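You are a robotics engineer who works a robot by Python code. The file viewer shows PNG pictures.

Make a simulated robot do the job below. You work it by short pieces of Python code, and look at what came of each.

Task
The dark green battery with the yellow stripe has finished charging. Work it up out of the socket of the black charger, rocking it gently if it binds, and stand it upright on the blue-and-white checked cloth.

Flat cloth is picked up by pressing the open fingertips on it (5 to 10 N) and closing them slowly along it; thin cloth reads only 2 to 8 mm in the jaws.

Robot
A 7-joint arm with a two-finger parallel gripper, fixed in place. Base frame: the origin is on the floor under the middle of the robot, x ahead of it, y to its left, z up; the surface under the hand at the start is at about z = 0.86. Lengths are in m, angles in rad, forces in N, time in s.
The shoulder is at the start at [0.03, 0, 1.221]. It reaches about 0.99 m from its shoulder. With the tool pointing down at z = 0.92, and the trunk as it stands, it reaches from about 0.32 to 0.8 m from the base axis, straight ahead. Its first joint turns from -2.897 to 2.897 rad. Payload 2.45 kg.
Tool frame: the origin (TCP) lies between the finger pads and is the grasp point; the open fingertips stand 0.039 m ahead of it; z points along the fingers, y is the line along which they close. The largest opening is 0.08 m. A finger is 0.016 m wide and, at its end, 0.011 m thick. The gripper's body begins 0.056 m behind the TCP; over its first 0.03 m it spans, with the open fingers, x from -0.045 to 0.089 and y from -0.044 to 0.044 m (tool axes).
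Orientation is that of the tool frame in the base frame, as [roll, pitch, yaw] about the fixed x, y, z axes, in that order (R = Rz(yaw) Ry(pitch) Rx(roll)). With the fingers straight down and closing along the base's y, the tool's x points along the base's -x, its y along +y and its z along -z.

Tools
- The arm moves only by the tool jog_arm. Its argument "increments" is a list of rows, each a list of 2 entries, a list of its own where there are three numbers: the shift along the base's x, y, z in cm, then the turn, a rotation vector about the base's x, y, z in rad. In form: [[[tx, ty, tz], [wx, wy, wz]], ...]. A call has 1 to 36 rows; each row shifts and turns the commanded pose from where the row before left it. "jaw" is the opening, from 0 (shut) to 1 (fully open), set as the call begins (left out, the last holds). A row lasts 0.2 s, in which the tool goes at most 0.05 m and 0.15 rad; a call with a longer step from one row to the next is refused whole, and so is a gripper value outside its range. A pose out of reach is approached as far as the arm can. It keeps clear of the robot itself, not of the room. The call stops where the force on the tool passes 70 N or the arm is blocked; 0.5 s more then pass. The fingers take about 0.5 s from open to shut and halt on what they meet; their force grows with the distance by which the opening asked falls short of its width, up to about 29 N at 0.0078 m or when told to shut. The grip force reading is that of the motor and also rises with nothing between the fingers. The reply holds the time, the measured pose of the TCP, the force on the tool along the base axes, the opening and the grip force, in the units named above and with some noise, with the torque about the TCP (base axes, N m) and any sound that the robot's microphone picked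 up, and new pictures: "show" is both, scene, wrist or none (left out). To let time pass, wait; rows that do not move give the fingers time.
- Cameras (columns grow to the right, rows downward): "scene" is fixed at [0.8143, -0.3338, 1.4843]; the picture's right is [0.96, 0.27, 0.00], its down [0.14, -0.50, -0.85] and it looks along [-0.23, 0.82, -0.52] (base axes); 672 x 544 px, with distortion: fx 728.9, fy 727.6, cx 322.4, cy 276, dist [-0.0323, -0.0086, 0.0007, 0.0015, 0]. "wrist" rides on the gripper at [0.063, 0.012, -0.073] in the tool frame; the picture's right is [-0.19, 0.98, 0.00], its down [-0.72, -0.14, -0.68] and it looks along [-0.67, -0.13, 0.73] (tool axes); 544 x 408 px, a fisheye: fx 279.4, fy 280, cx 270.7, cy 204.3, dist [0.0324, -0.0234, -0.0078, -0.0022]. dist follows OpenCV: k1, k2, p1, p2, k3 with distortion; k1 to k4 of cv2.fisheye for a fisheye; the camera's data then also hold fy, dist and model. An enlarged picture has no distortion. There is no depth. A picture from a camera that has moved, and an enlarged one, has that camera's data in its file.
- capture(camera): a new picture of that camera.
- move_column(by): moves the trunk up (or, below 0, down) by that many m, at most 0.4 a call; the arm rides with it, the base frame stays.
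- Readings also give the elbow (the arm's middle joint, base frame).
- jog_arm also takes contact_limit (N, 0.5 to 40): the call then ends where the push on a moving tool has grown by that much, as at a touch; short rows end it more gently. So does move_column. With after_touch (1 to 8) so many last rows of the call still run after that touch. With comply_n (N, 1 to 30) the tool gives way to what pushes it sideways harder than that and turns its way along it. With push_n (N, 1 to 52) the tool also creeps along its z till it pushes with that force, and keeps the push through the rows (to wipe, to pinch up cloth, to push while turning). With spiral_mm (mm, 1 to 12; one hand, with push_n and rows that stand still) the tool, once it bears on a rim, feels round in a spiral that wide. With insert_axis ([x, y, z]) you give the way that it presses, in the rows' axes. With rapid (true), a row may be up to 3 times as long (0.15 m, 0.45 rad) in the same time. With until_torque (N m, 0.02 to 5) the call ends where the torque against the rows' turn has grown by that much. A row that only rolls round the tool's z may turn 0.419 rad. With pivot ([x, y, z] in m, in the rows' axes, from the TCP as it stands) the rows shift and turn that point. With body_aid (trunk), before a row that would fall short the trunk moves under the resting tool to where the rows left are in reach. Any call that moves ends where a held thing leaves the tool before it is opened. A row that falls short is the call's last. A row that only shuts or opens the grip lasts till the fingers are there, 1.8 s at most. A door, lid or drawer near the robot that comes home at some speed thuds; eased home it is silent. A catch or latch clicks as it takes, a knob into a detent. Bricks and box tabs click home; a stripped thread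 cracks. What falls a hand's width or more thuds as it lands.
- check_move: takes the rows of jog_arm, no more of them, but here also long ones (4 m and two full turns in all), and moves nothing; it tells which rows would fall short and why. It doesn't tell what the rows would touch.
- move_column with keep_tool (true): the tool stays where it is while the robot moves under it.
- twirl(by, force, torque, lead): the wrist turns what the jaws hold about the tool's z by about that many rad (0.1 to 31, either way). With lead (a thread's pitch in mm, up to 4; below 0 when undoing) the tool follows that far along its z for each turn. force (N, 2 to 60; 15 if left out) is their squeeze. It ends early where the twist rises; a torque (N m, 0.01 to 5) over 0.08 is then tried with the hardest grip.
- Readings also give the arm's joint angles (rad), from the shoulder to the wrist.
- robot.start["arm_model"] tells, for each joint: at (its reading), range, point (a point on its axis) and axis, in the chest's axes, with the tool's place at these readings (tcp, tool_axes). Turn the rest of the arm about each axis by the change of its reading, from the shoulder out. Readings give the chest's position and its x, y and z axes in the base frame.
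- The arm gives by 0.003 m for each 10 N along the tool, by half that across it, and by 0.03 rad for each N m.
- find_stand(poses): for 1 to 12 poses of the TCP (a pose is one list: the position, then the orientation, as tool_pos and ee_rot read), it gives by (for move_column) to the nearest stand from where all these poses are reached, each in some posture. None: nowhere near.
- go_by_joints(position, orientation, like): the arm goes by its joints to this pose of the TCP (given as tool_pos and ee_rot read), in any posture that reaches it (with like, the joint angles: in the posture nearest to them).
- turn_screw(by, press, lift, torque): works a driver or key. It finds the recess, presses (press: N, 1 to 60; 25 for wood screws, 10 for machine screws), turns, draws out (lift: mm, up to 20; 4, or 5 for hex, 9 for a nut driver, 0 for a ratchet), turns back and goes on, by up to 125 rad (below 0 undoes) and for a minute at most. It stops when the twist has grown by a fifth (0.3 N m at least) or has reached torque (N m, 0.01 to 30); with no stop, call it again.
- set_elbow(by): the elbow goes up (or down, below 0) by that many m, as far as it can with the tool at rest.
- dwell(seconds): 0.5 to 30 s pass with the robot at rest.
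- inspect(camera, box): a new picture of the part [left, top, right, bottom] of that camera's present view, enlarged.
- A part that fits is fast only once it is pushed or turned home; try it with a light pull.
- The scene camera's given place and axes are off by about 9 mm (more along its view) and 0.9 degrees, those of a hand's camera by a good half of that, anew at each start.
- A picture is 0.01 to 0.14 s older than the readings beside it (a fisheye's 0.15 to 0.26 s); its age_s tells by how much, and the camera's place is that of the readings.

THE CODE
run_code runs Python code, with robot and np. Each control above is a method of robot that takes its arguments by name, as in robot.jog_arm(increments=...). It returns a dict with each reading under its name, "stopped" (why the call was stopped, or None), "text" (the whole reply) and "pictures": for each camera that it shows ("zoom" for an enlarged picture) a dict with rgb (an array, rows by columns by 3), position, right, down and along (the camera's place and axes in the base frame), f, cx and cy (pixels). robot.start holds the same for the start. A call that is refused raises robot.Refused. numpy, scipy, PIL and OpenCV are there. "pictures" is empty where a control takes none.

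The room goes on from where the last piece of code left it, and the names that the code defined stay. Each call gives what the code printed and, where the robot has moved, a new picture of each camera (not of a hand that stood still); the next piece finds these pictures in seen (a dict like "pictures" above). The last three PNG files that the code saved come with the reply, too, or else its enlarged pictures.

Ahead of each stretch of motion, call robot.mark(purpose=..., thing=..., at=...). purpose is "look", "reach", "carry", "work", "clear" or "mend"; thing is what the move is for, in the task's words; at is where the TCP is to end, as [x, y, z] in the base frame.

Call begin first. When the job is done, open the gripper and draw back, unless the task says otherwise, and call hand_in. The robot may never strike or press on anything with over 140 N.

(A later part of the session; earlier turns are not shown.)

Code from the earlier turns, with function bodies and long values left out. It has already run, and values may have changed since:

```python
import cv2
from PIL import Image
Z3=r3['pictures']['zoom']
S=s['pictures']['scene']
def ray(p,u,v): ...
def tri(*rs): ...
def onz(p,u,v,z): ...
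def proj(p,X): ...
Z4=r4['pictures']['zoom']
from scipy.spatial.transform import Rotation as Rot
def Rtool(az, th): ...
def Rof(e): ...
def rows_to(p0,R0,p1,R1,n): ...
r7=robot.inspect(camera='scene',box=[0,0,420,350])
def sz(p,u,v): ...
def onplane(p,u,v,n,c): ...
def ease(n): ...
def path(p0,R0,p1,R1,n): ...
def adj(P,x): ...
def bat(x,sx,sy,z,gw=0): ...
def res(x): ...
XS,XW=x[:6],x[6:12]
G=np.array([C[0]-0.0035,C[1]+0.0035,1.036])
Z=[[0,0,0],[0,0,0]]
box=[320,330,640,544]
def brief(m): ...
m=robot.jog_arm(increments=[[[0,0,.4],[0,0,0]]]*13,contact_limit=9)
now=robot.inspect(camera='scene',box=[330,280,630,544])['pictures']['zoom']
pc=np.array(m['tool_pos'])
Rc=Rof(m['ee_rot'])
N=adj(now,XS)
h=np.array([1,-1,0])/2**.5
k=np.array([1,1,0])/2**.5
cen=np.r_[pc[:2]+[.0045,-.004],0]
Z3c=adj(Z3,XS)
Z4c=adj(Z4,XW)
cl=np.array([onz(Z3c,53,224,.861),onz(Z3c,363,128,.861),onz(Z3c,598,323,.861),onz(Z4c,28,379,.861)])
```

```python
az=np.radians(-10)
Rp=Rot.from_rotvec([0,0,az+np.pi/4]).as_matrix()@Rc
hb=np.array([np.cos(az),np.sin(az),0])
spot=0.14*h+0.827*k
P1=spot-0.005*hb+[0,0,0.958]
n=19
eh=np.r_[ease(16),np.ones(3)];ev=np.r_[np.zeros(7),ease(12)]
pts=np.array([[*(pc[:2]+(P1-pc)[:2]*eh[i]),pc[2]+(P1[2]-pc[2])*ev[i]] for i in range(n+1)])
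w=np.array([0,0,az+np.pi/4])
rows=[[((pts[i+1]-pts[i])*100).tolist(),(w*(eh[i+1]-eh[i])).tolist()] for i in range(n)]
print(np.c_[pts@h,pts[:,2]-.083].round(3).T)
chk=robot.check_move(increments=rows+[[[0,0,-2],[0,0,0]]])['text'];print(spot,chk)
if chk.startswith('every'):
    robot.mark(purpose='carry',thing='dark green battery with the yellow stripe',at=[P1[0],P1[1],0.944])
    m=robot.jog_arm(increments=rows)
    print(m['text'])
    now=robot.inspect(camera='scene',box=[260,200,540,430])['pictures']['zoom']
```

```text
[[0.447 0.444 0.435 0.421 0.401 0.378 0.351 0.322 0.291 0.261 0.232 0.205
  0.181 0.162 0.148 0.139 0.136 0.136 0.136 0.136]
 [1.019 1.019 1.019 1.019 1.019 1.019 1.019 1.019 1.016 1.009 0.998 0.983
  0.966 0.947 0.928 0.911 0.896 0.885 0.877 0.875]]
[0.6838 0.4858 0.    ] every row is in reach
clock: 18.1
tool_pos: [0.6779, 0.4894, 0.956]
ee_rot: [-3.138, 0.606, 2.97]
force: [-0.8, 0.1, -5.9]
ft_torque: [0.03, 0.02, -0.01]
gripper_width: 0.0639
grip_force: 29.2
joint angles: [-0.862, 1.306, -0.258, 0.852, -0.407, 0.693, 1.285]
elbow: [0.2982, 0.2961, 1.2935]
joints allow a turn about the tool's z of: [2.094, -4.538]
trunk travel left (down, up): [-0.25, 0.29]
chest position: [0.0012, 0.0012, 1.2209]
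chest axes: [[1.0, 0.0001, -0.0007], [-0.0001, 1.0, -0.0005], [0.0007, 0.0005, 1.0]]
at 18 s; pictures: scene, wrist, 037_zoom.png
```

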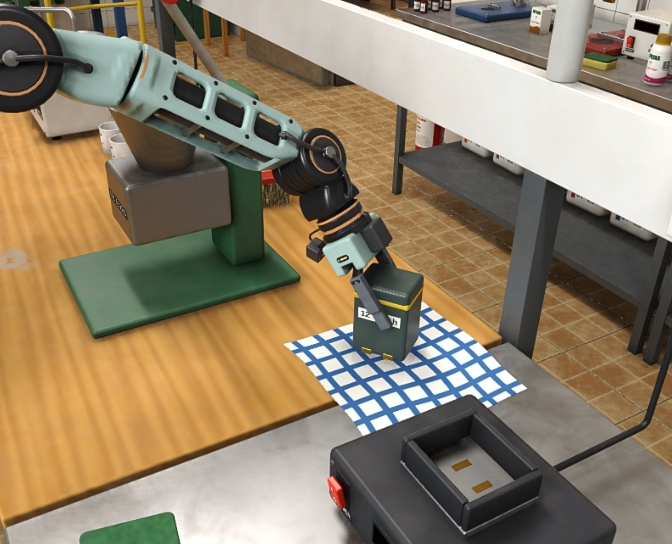

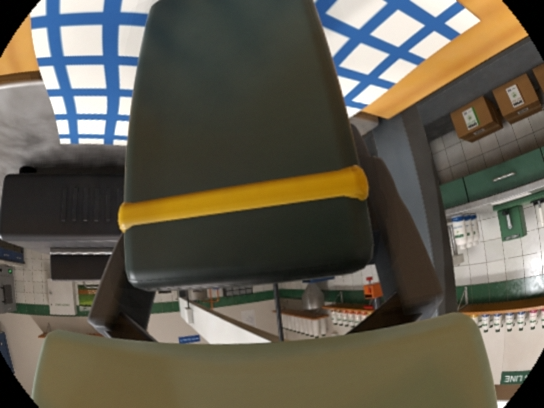

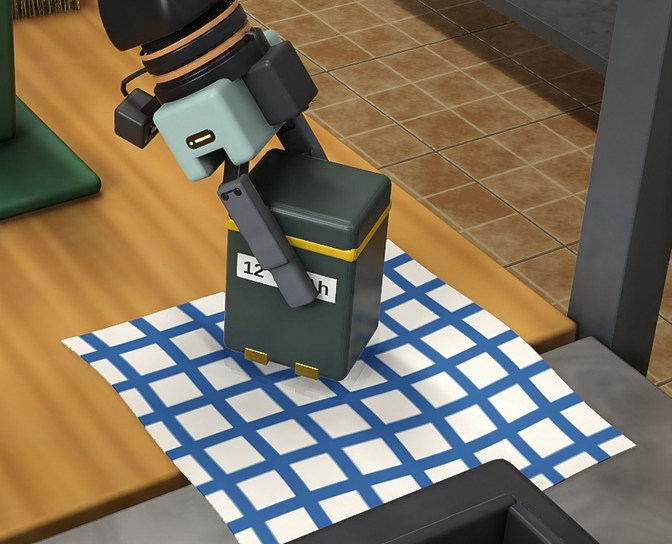

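```python
m=robot.jog_arm(increments=[[[0,0,-.2],[0,0,0]]]*12,contact_limit=5)
print(m['text'])
now=robot.inspect(camera='scene',box=[300,240,480,400])['pictures']['zoom']
```

```text
clock: 20.5
tool_pos: [0.6787, 0.4881, 0.9445]
ee_rot: [3.139, 0.605, 2.967]
force: [1.0, -0.3, -2.4]
ft_torque: [0.12, 0.02, -0.02]
gripper_width: 0.0639
grip_force: 29.0
joint angles: [-0.862, 1.325, -0.26, 0.843, -0.405, 0.682, 1.292]
elbow: [0.2987, 0.302, 1.2833]
joints allow a turn about the tool's z of: [2.094, -4.538]
trunk travel left (down, up): [-0.25, 0.29]
chest position: [0.0009, 0.001, 1.2209]
chest axes: [[1.0, 0.0001, -0.0006], [-0.0001, 1.0, -0.0003], [0.0006, 0.0003, 1.0]]
stopped in row 9: the force on the tool changed by as much as was asked; the commanded pose now lies on the row's line, as far along as the tool got
at 20 s; pictures: scene, wrist, 040_zoom.png
```

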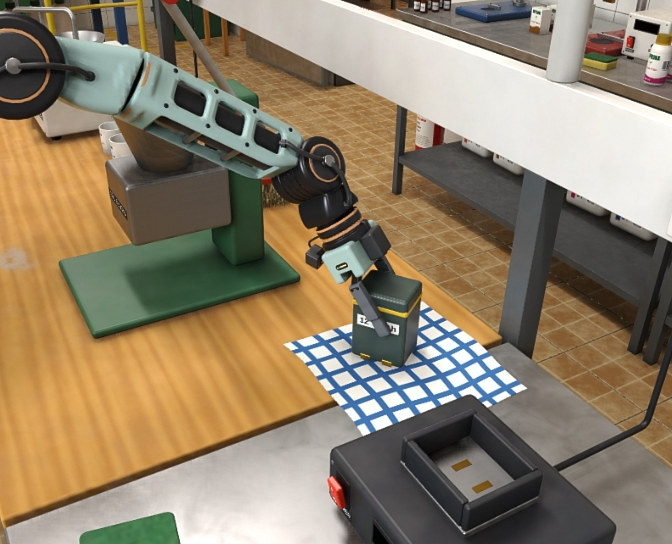

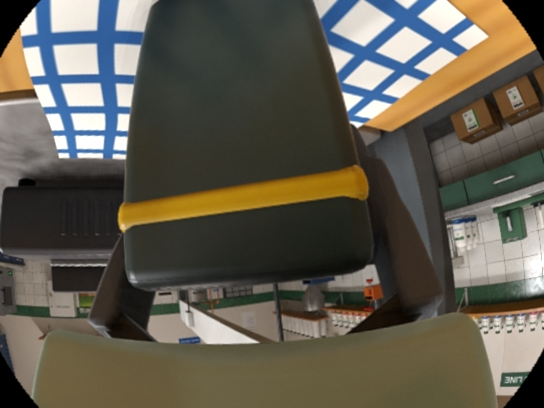

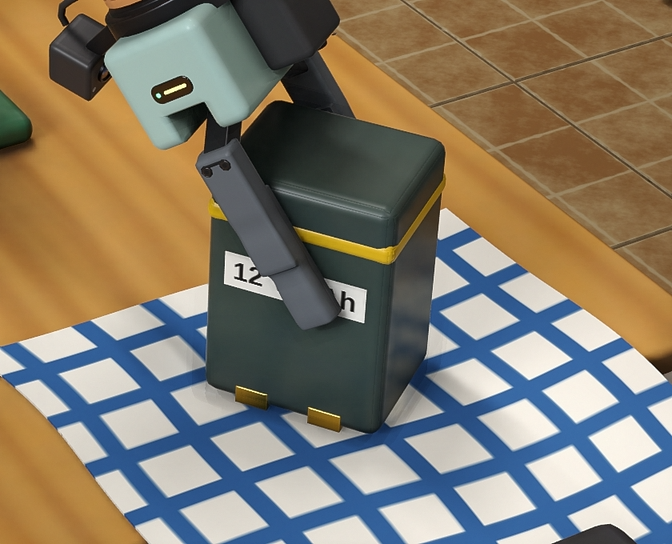

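```python
pc=np.array(m['tool_pos']);Rc=Rof(m['ee_rot'])
back=pc-0.13*Rc[:,2]+[0,0,0.02]
robot.mark(purpose='clear',thing='dark green battery with the yellow stripe',at=back.tolist())
m=robot.jog_arm(increments=[Z],jaw=1.0);brief(m)
if m['gripper_width']>0.077:
    m=robot.jog_arm(increments=path(pc,Rc,back,Rc,8));print(m['text'])
now=robot.inspect(camera='scene',box=[270,230,550,450])['pictures']['zoom']
fin=robot.inspect(camera='scene',box=box)['pictures']['zoom']
```

```text
22.3 [0.6804, 0.4877, 0.9451] [3.141, 0.604, 2.969] F [0.2, -0.5, 0.5] [0.13, -0.01, -0.39] T [0.05, 0.0, -0.01] w 0.0796 0.0 None
clock: 24.6
tool_pos: [0.6096, 0.4962, 1.069]
ee_rot: [-3.137, 0.608, 2.965]
force: [1.0, -0.1, 0.0]
ft_torque: [0.0, -0.02, 0.0]
gripper_width: 0.0796
grip_force: 0.1
joint angles: [-1.004, 1.009, -0.307, 1.171, -0.414, 0.71, 1.333]
elbow: [0.2371, 0.301, 1.4066]
joints allow a turn about the tool's z of: [2.269, -4.712]
the forearm leant on something, up to 16 N
trunk travel left (down, up): [-0.25, 0.29]
chest position: [0.002, -0.0006, 1.221]
chest axes: [[1.0, -0.0003, -0.0022], [0.0003, 1.0, 0.0002], [0.0022, -0.0002, 1.0]]
at 25 s; pictures: scene, wrist, 044_zoom.png, 045_zoom.png
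```

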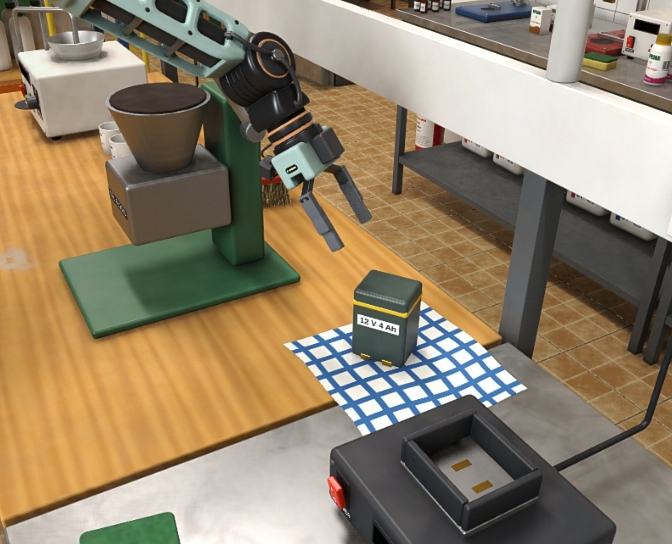

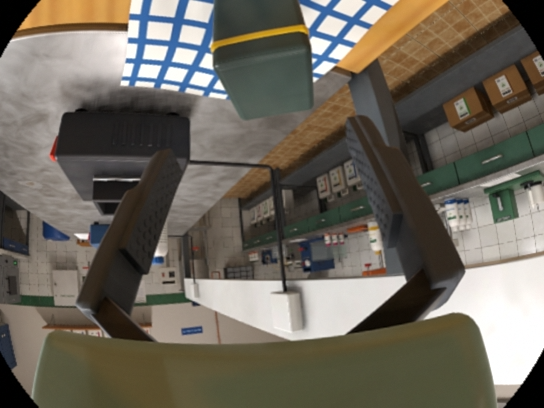

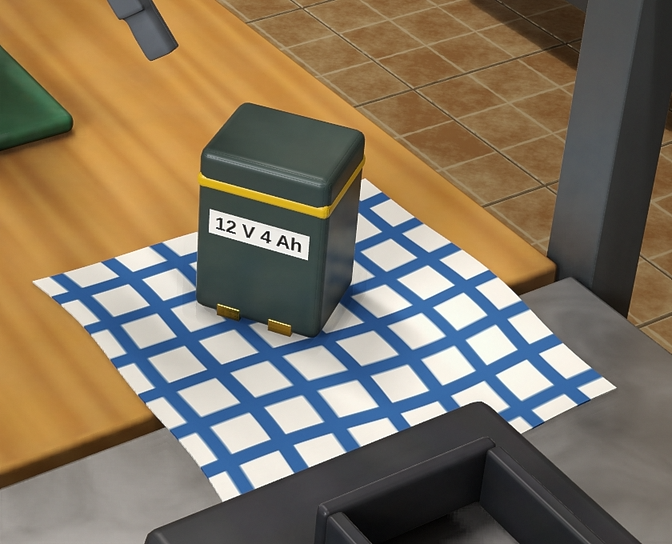

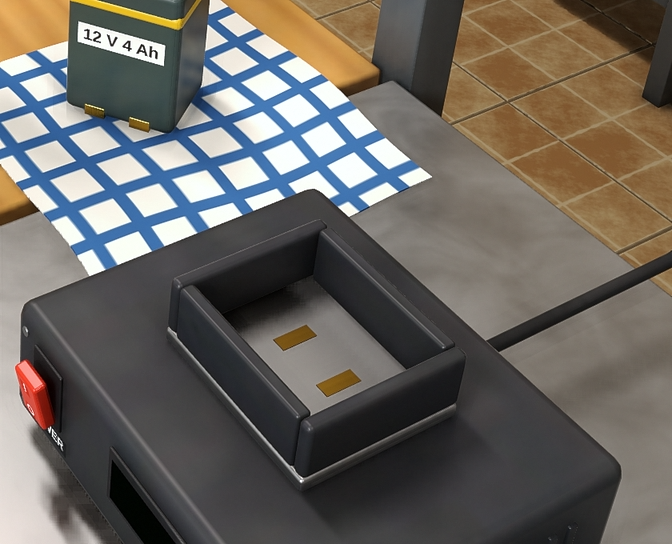

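```python
print(back, np.array(m['tool_pos'])-back)
q=robot.inspect(camera='scene',box=[0,0,420,350])['pictures']['zoom']
old=r7['pictures']['zoom']['rgb']
Image.fromarray(np.hstack([old,q['rgb']])).save('cmp.png')
df=np.abs(cv2.GaussianBlur(old,(3,3),0).astype(int)-cv2.GaussianBlur(q['rgb'],(3,3),0).astype(int)).max(2)
Image.fromarray(np.clip(df*4,0,255).astype(np.uint8)).save('diff.png')
q2=robot.inspect(camera='scene',box=[120,0,320,170])['pictures']['zoom']
Image.fromarray(q2['rgb']).save('near.png')
Sc=adj(S,XS)
for c in (.10,.13,.16,.19,.21): print(c,onplane(Sc,170,-5,[-1,1,0],c),onplane(Sc,254,130,[-1,1,0],c))
```

```text
[0.6058 0.5006 1.0714] [ 0.0038 -0.0044 -0.0024]
0.1 [0.3965 0.4965 1.3238] [0.4695 0.5695 1.1359]
0.13 [0.3864 0.5164 1.3199] [0.4611 0.5911 1.1275]
0.16 [0.3763 0.5363 1.3159] [0.4528 0.6128 1.119 ]
0.19 [0.3662 0.5562 1.3119] [0.4445 0.6345 1.1105]
0.21 [0.3595 0.5695 1.3093] [0.4389 0.6489 1.1049]
at 25 s; pictures: cmp.png, diff.png, near.png
```

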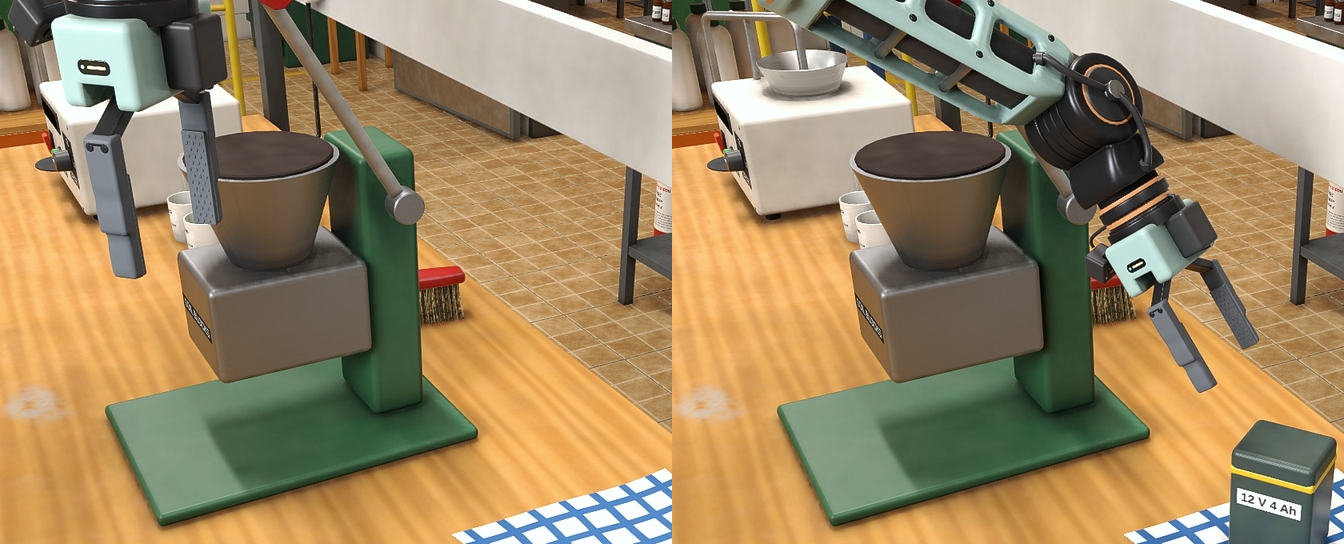

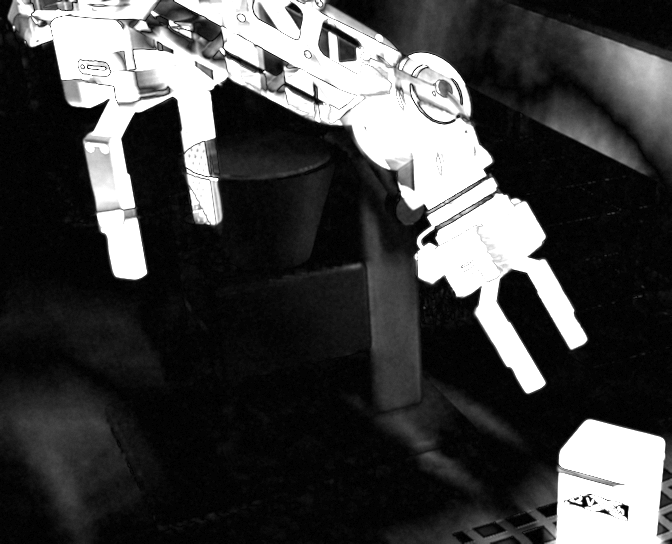

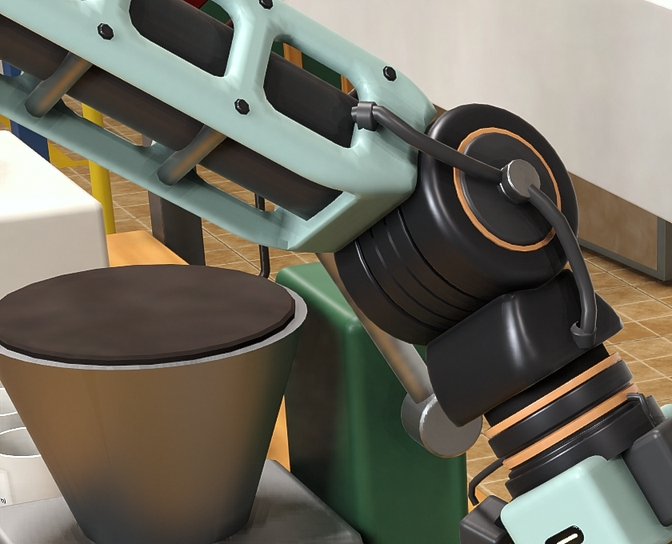

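```python
pc=np.array(m['tool_pos']);Rc=Rof(m['ee_rot'])
d=np.array([0.03,-0.07,0.0])
robot.mark(purpose='mend',thing='forearm off the lever of the press',at=(back+d).tolist())
m=robot.jog_arm(increments=path(back,Rc,back+d,Rc,6)+[Z]*2);print(m['text']);print(np.array(m['tool_pos'])-back-d)
q=robot.inspect(camera='scene',box=[0,0,420,350])['pictures']['zoom']
Image.fromarray(np.hstack([old,q['rgb']])).save('cmp.png')
now=robot.inspect(camera='scene',box=[270,230,550,450])['pictures']['zoom']
Image.fromarray(now['rgb']).save('final.png')
```

```text
clock: 26.8
tool_pos: [0.6379, 0.428, 1.0721]
ee_rot: [3.139, 0.612, 2.963]
force: [-0.5, 0.2, 0.7]
mean force: [0.22, -0.07, 0.16]
ft_torque: [0.02, -0.02, -0.03]
gripper_width: 0.0796
grip_force: 0.1
joint angles: [-0.927, 0.935, -0.321, 1.321, -0.428, 0.581, 1.279]
elbow: [0.2486, 0.2706, 1.4326]
joints allow a turn about the tool's z of: [2.618, -4.712]
the forearm leant on something, up to 16 N
trunk travel left (down, up): [-0.25, 0.29]
chest position: [-0.0007, -0.0004, 1.2202]
chest axes: [[1.0, -0.0009, -0.0003], [0.0009, 1.0, -0.0002], [0.0003, 0.0002, 1.0]]
[ 0.0021 -0.0026  0.0007]
at 27 s; pictures: scene, wrist, cmp.png, final.png
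```

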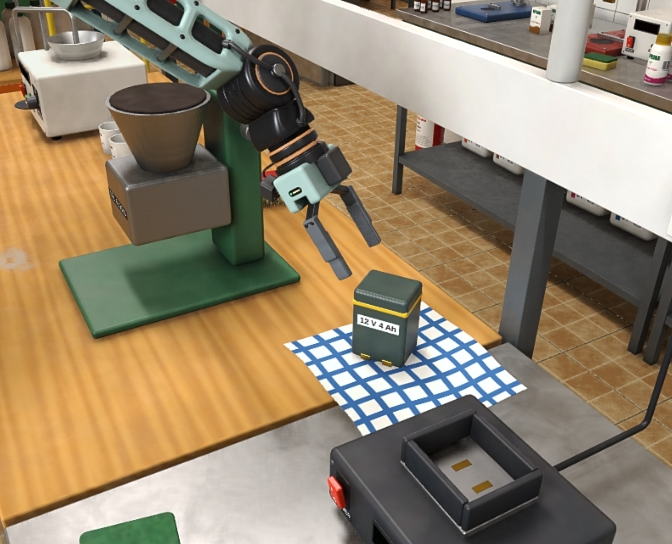

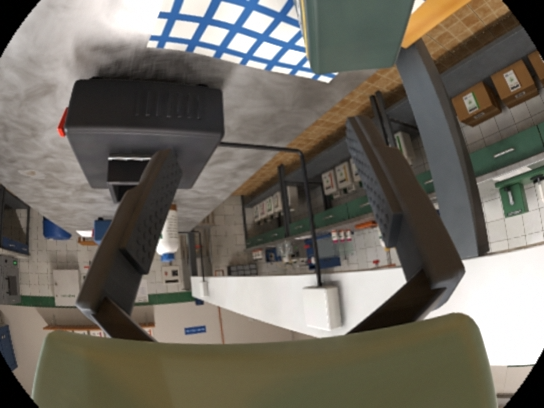

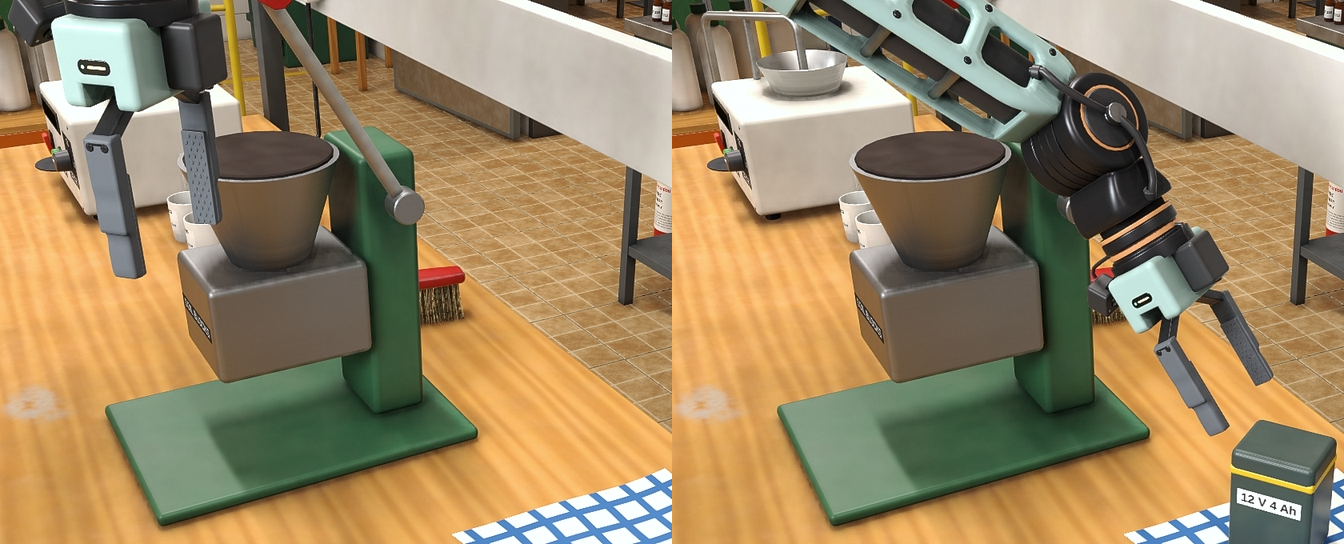

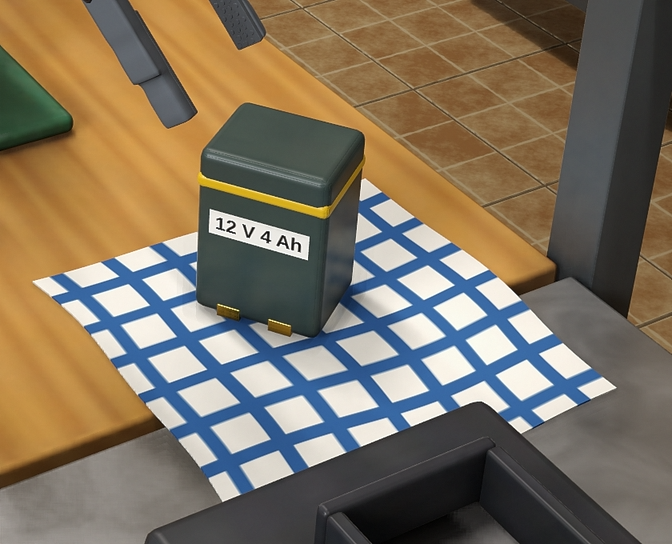

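```python
m=robot.dwell(seconds=0.5);print(m['text'])
q2=robot.inspect(camera='scene',box=[120,0,320,170])['pictures']['zoom']
```

```text
clock: 27.3
tool_pos: [0.6356, 0.4298, 1.0725]
ee_rot: [3.141, 0.611, 2.967]
force: [0.5, 0.1, -0.7]
mean force: [-0.14, -0.24, 0.14]
ft_torque: [0.0, 0.01, 0.07]
gripper_width: 0.0796
grip_force: 0.0
joint angles: [-0.93, 0.937, -0.321, 1.321, -0.429, 0.579, 1.279]
elbow: [0.2486, 0.2729, 1.4297]
trunk travel left (down, up): [-0.25, 0.29]
chest position: [-0.0004, -0.0005, 1.2202]
chest axes: [[1.0, 0.0001, -0.0003], [-0.0001, 1.0, -0.0002], [0.0003, 0.0002, 1.0]]
at 27 s; pictures: scene, wrist, 054_zoom.png
```

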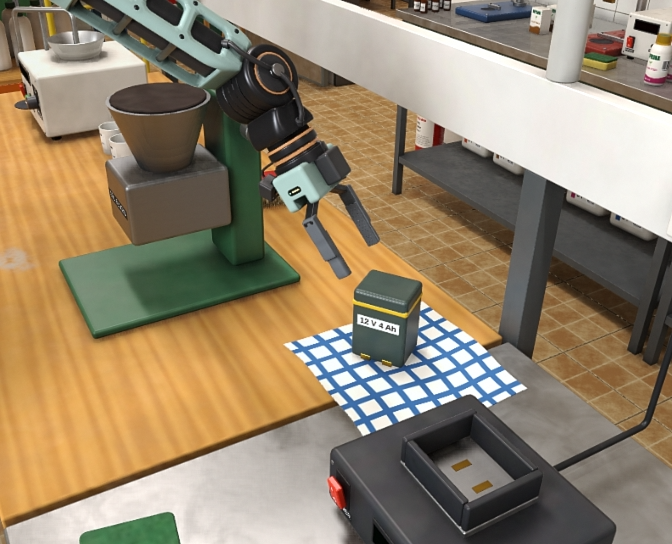

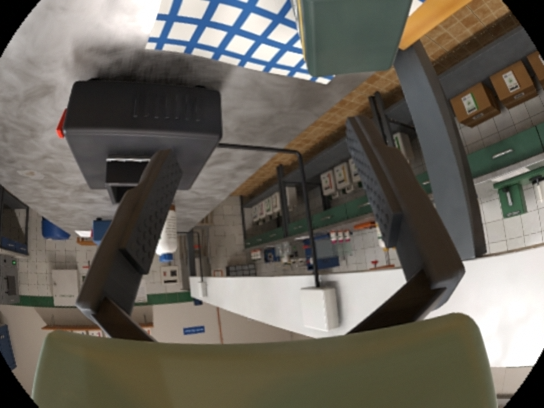

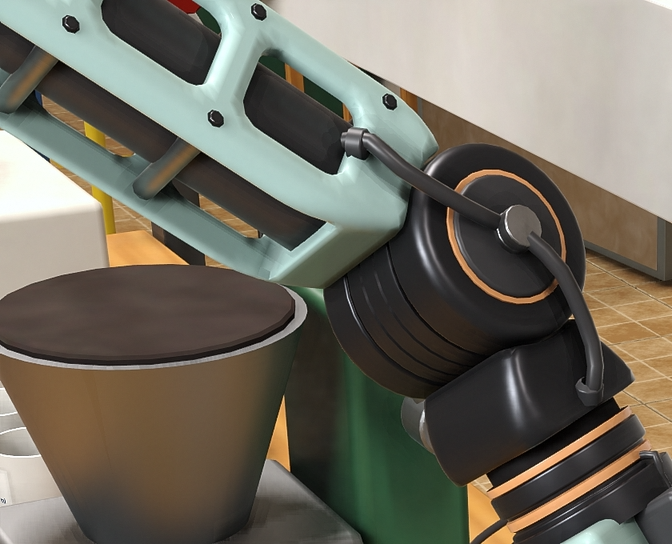

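Request:
hand_in()

```text
Handed in.
```

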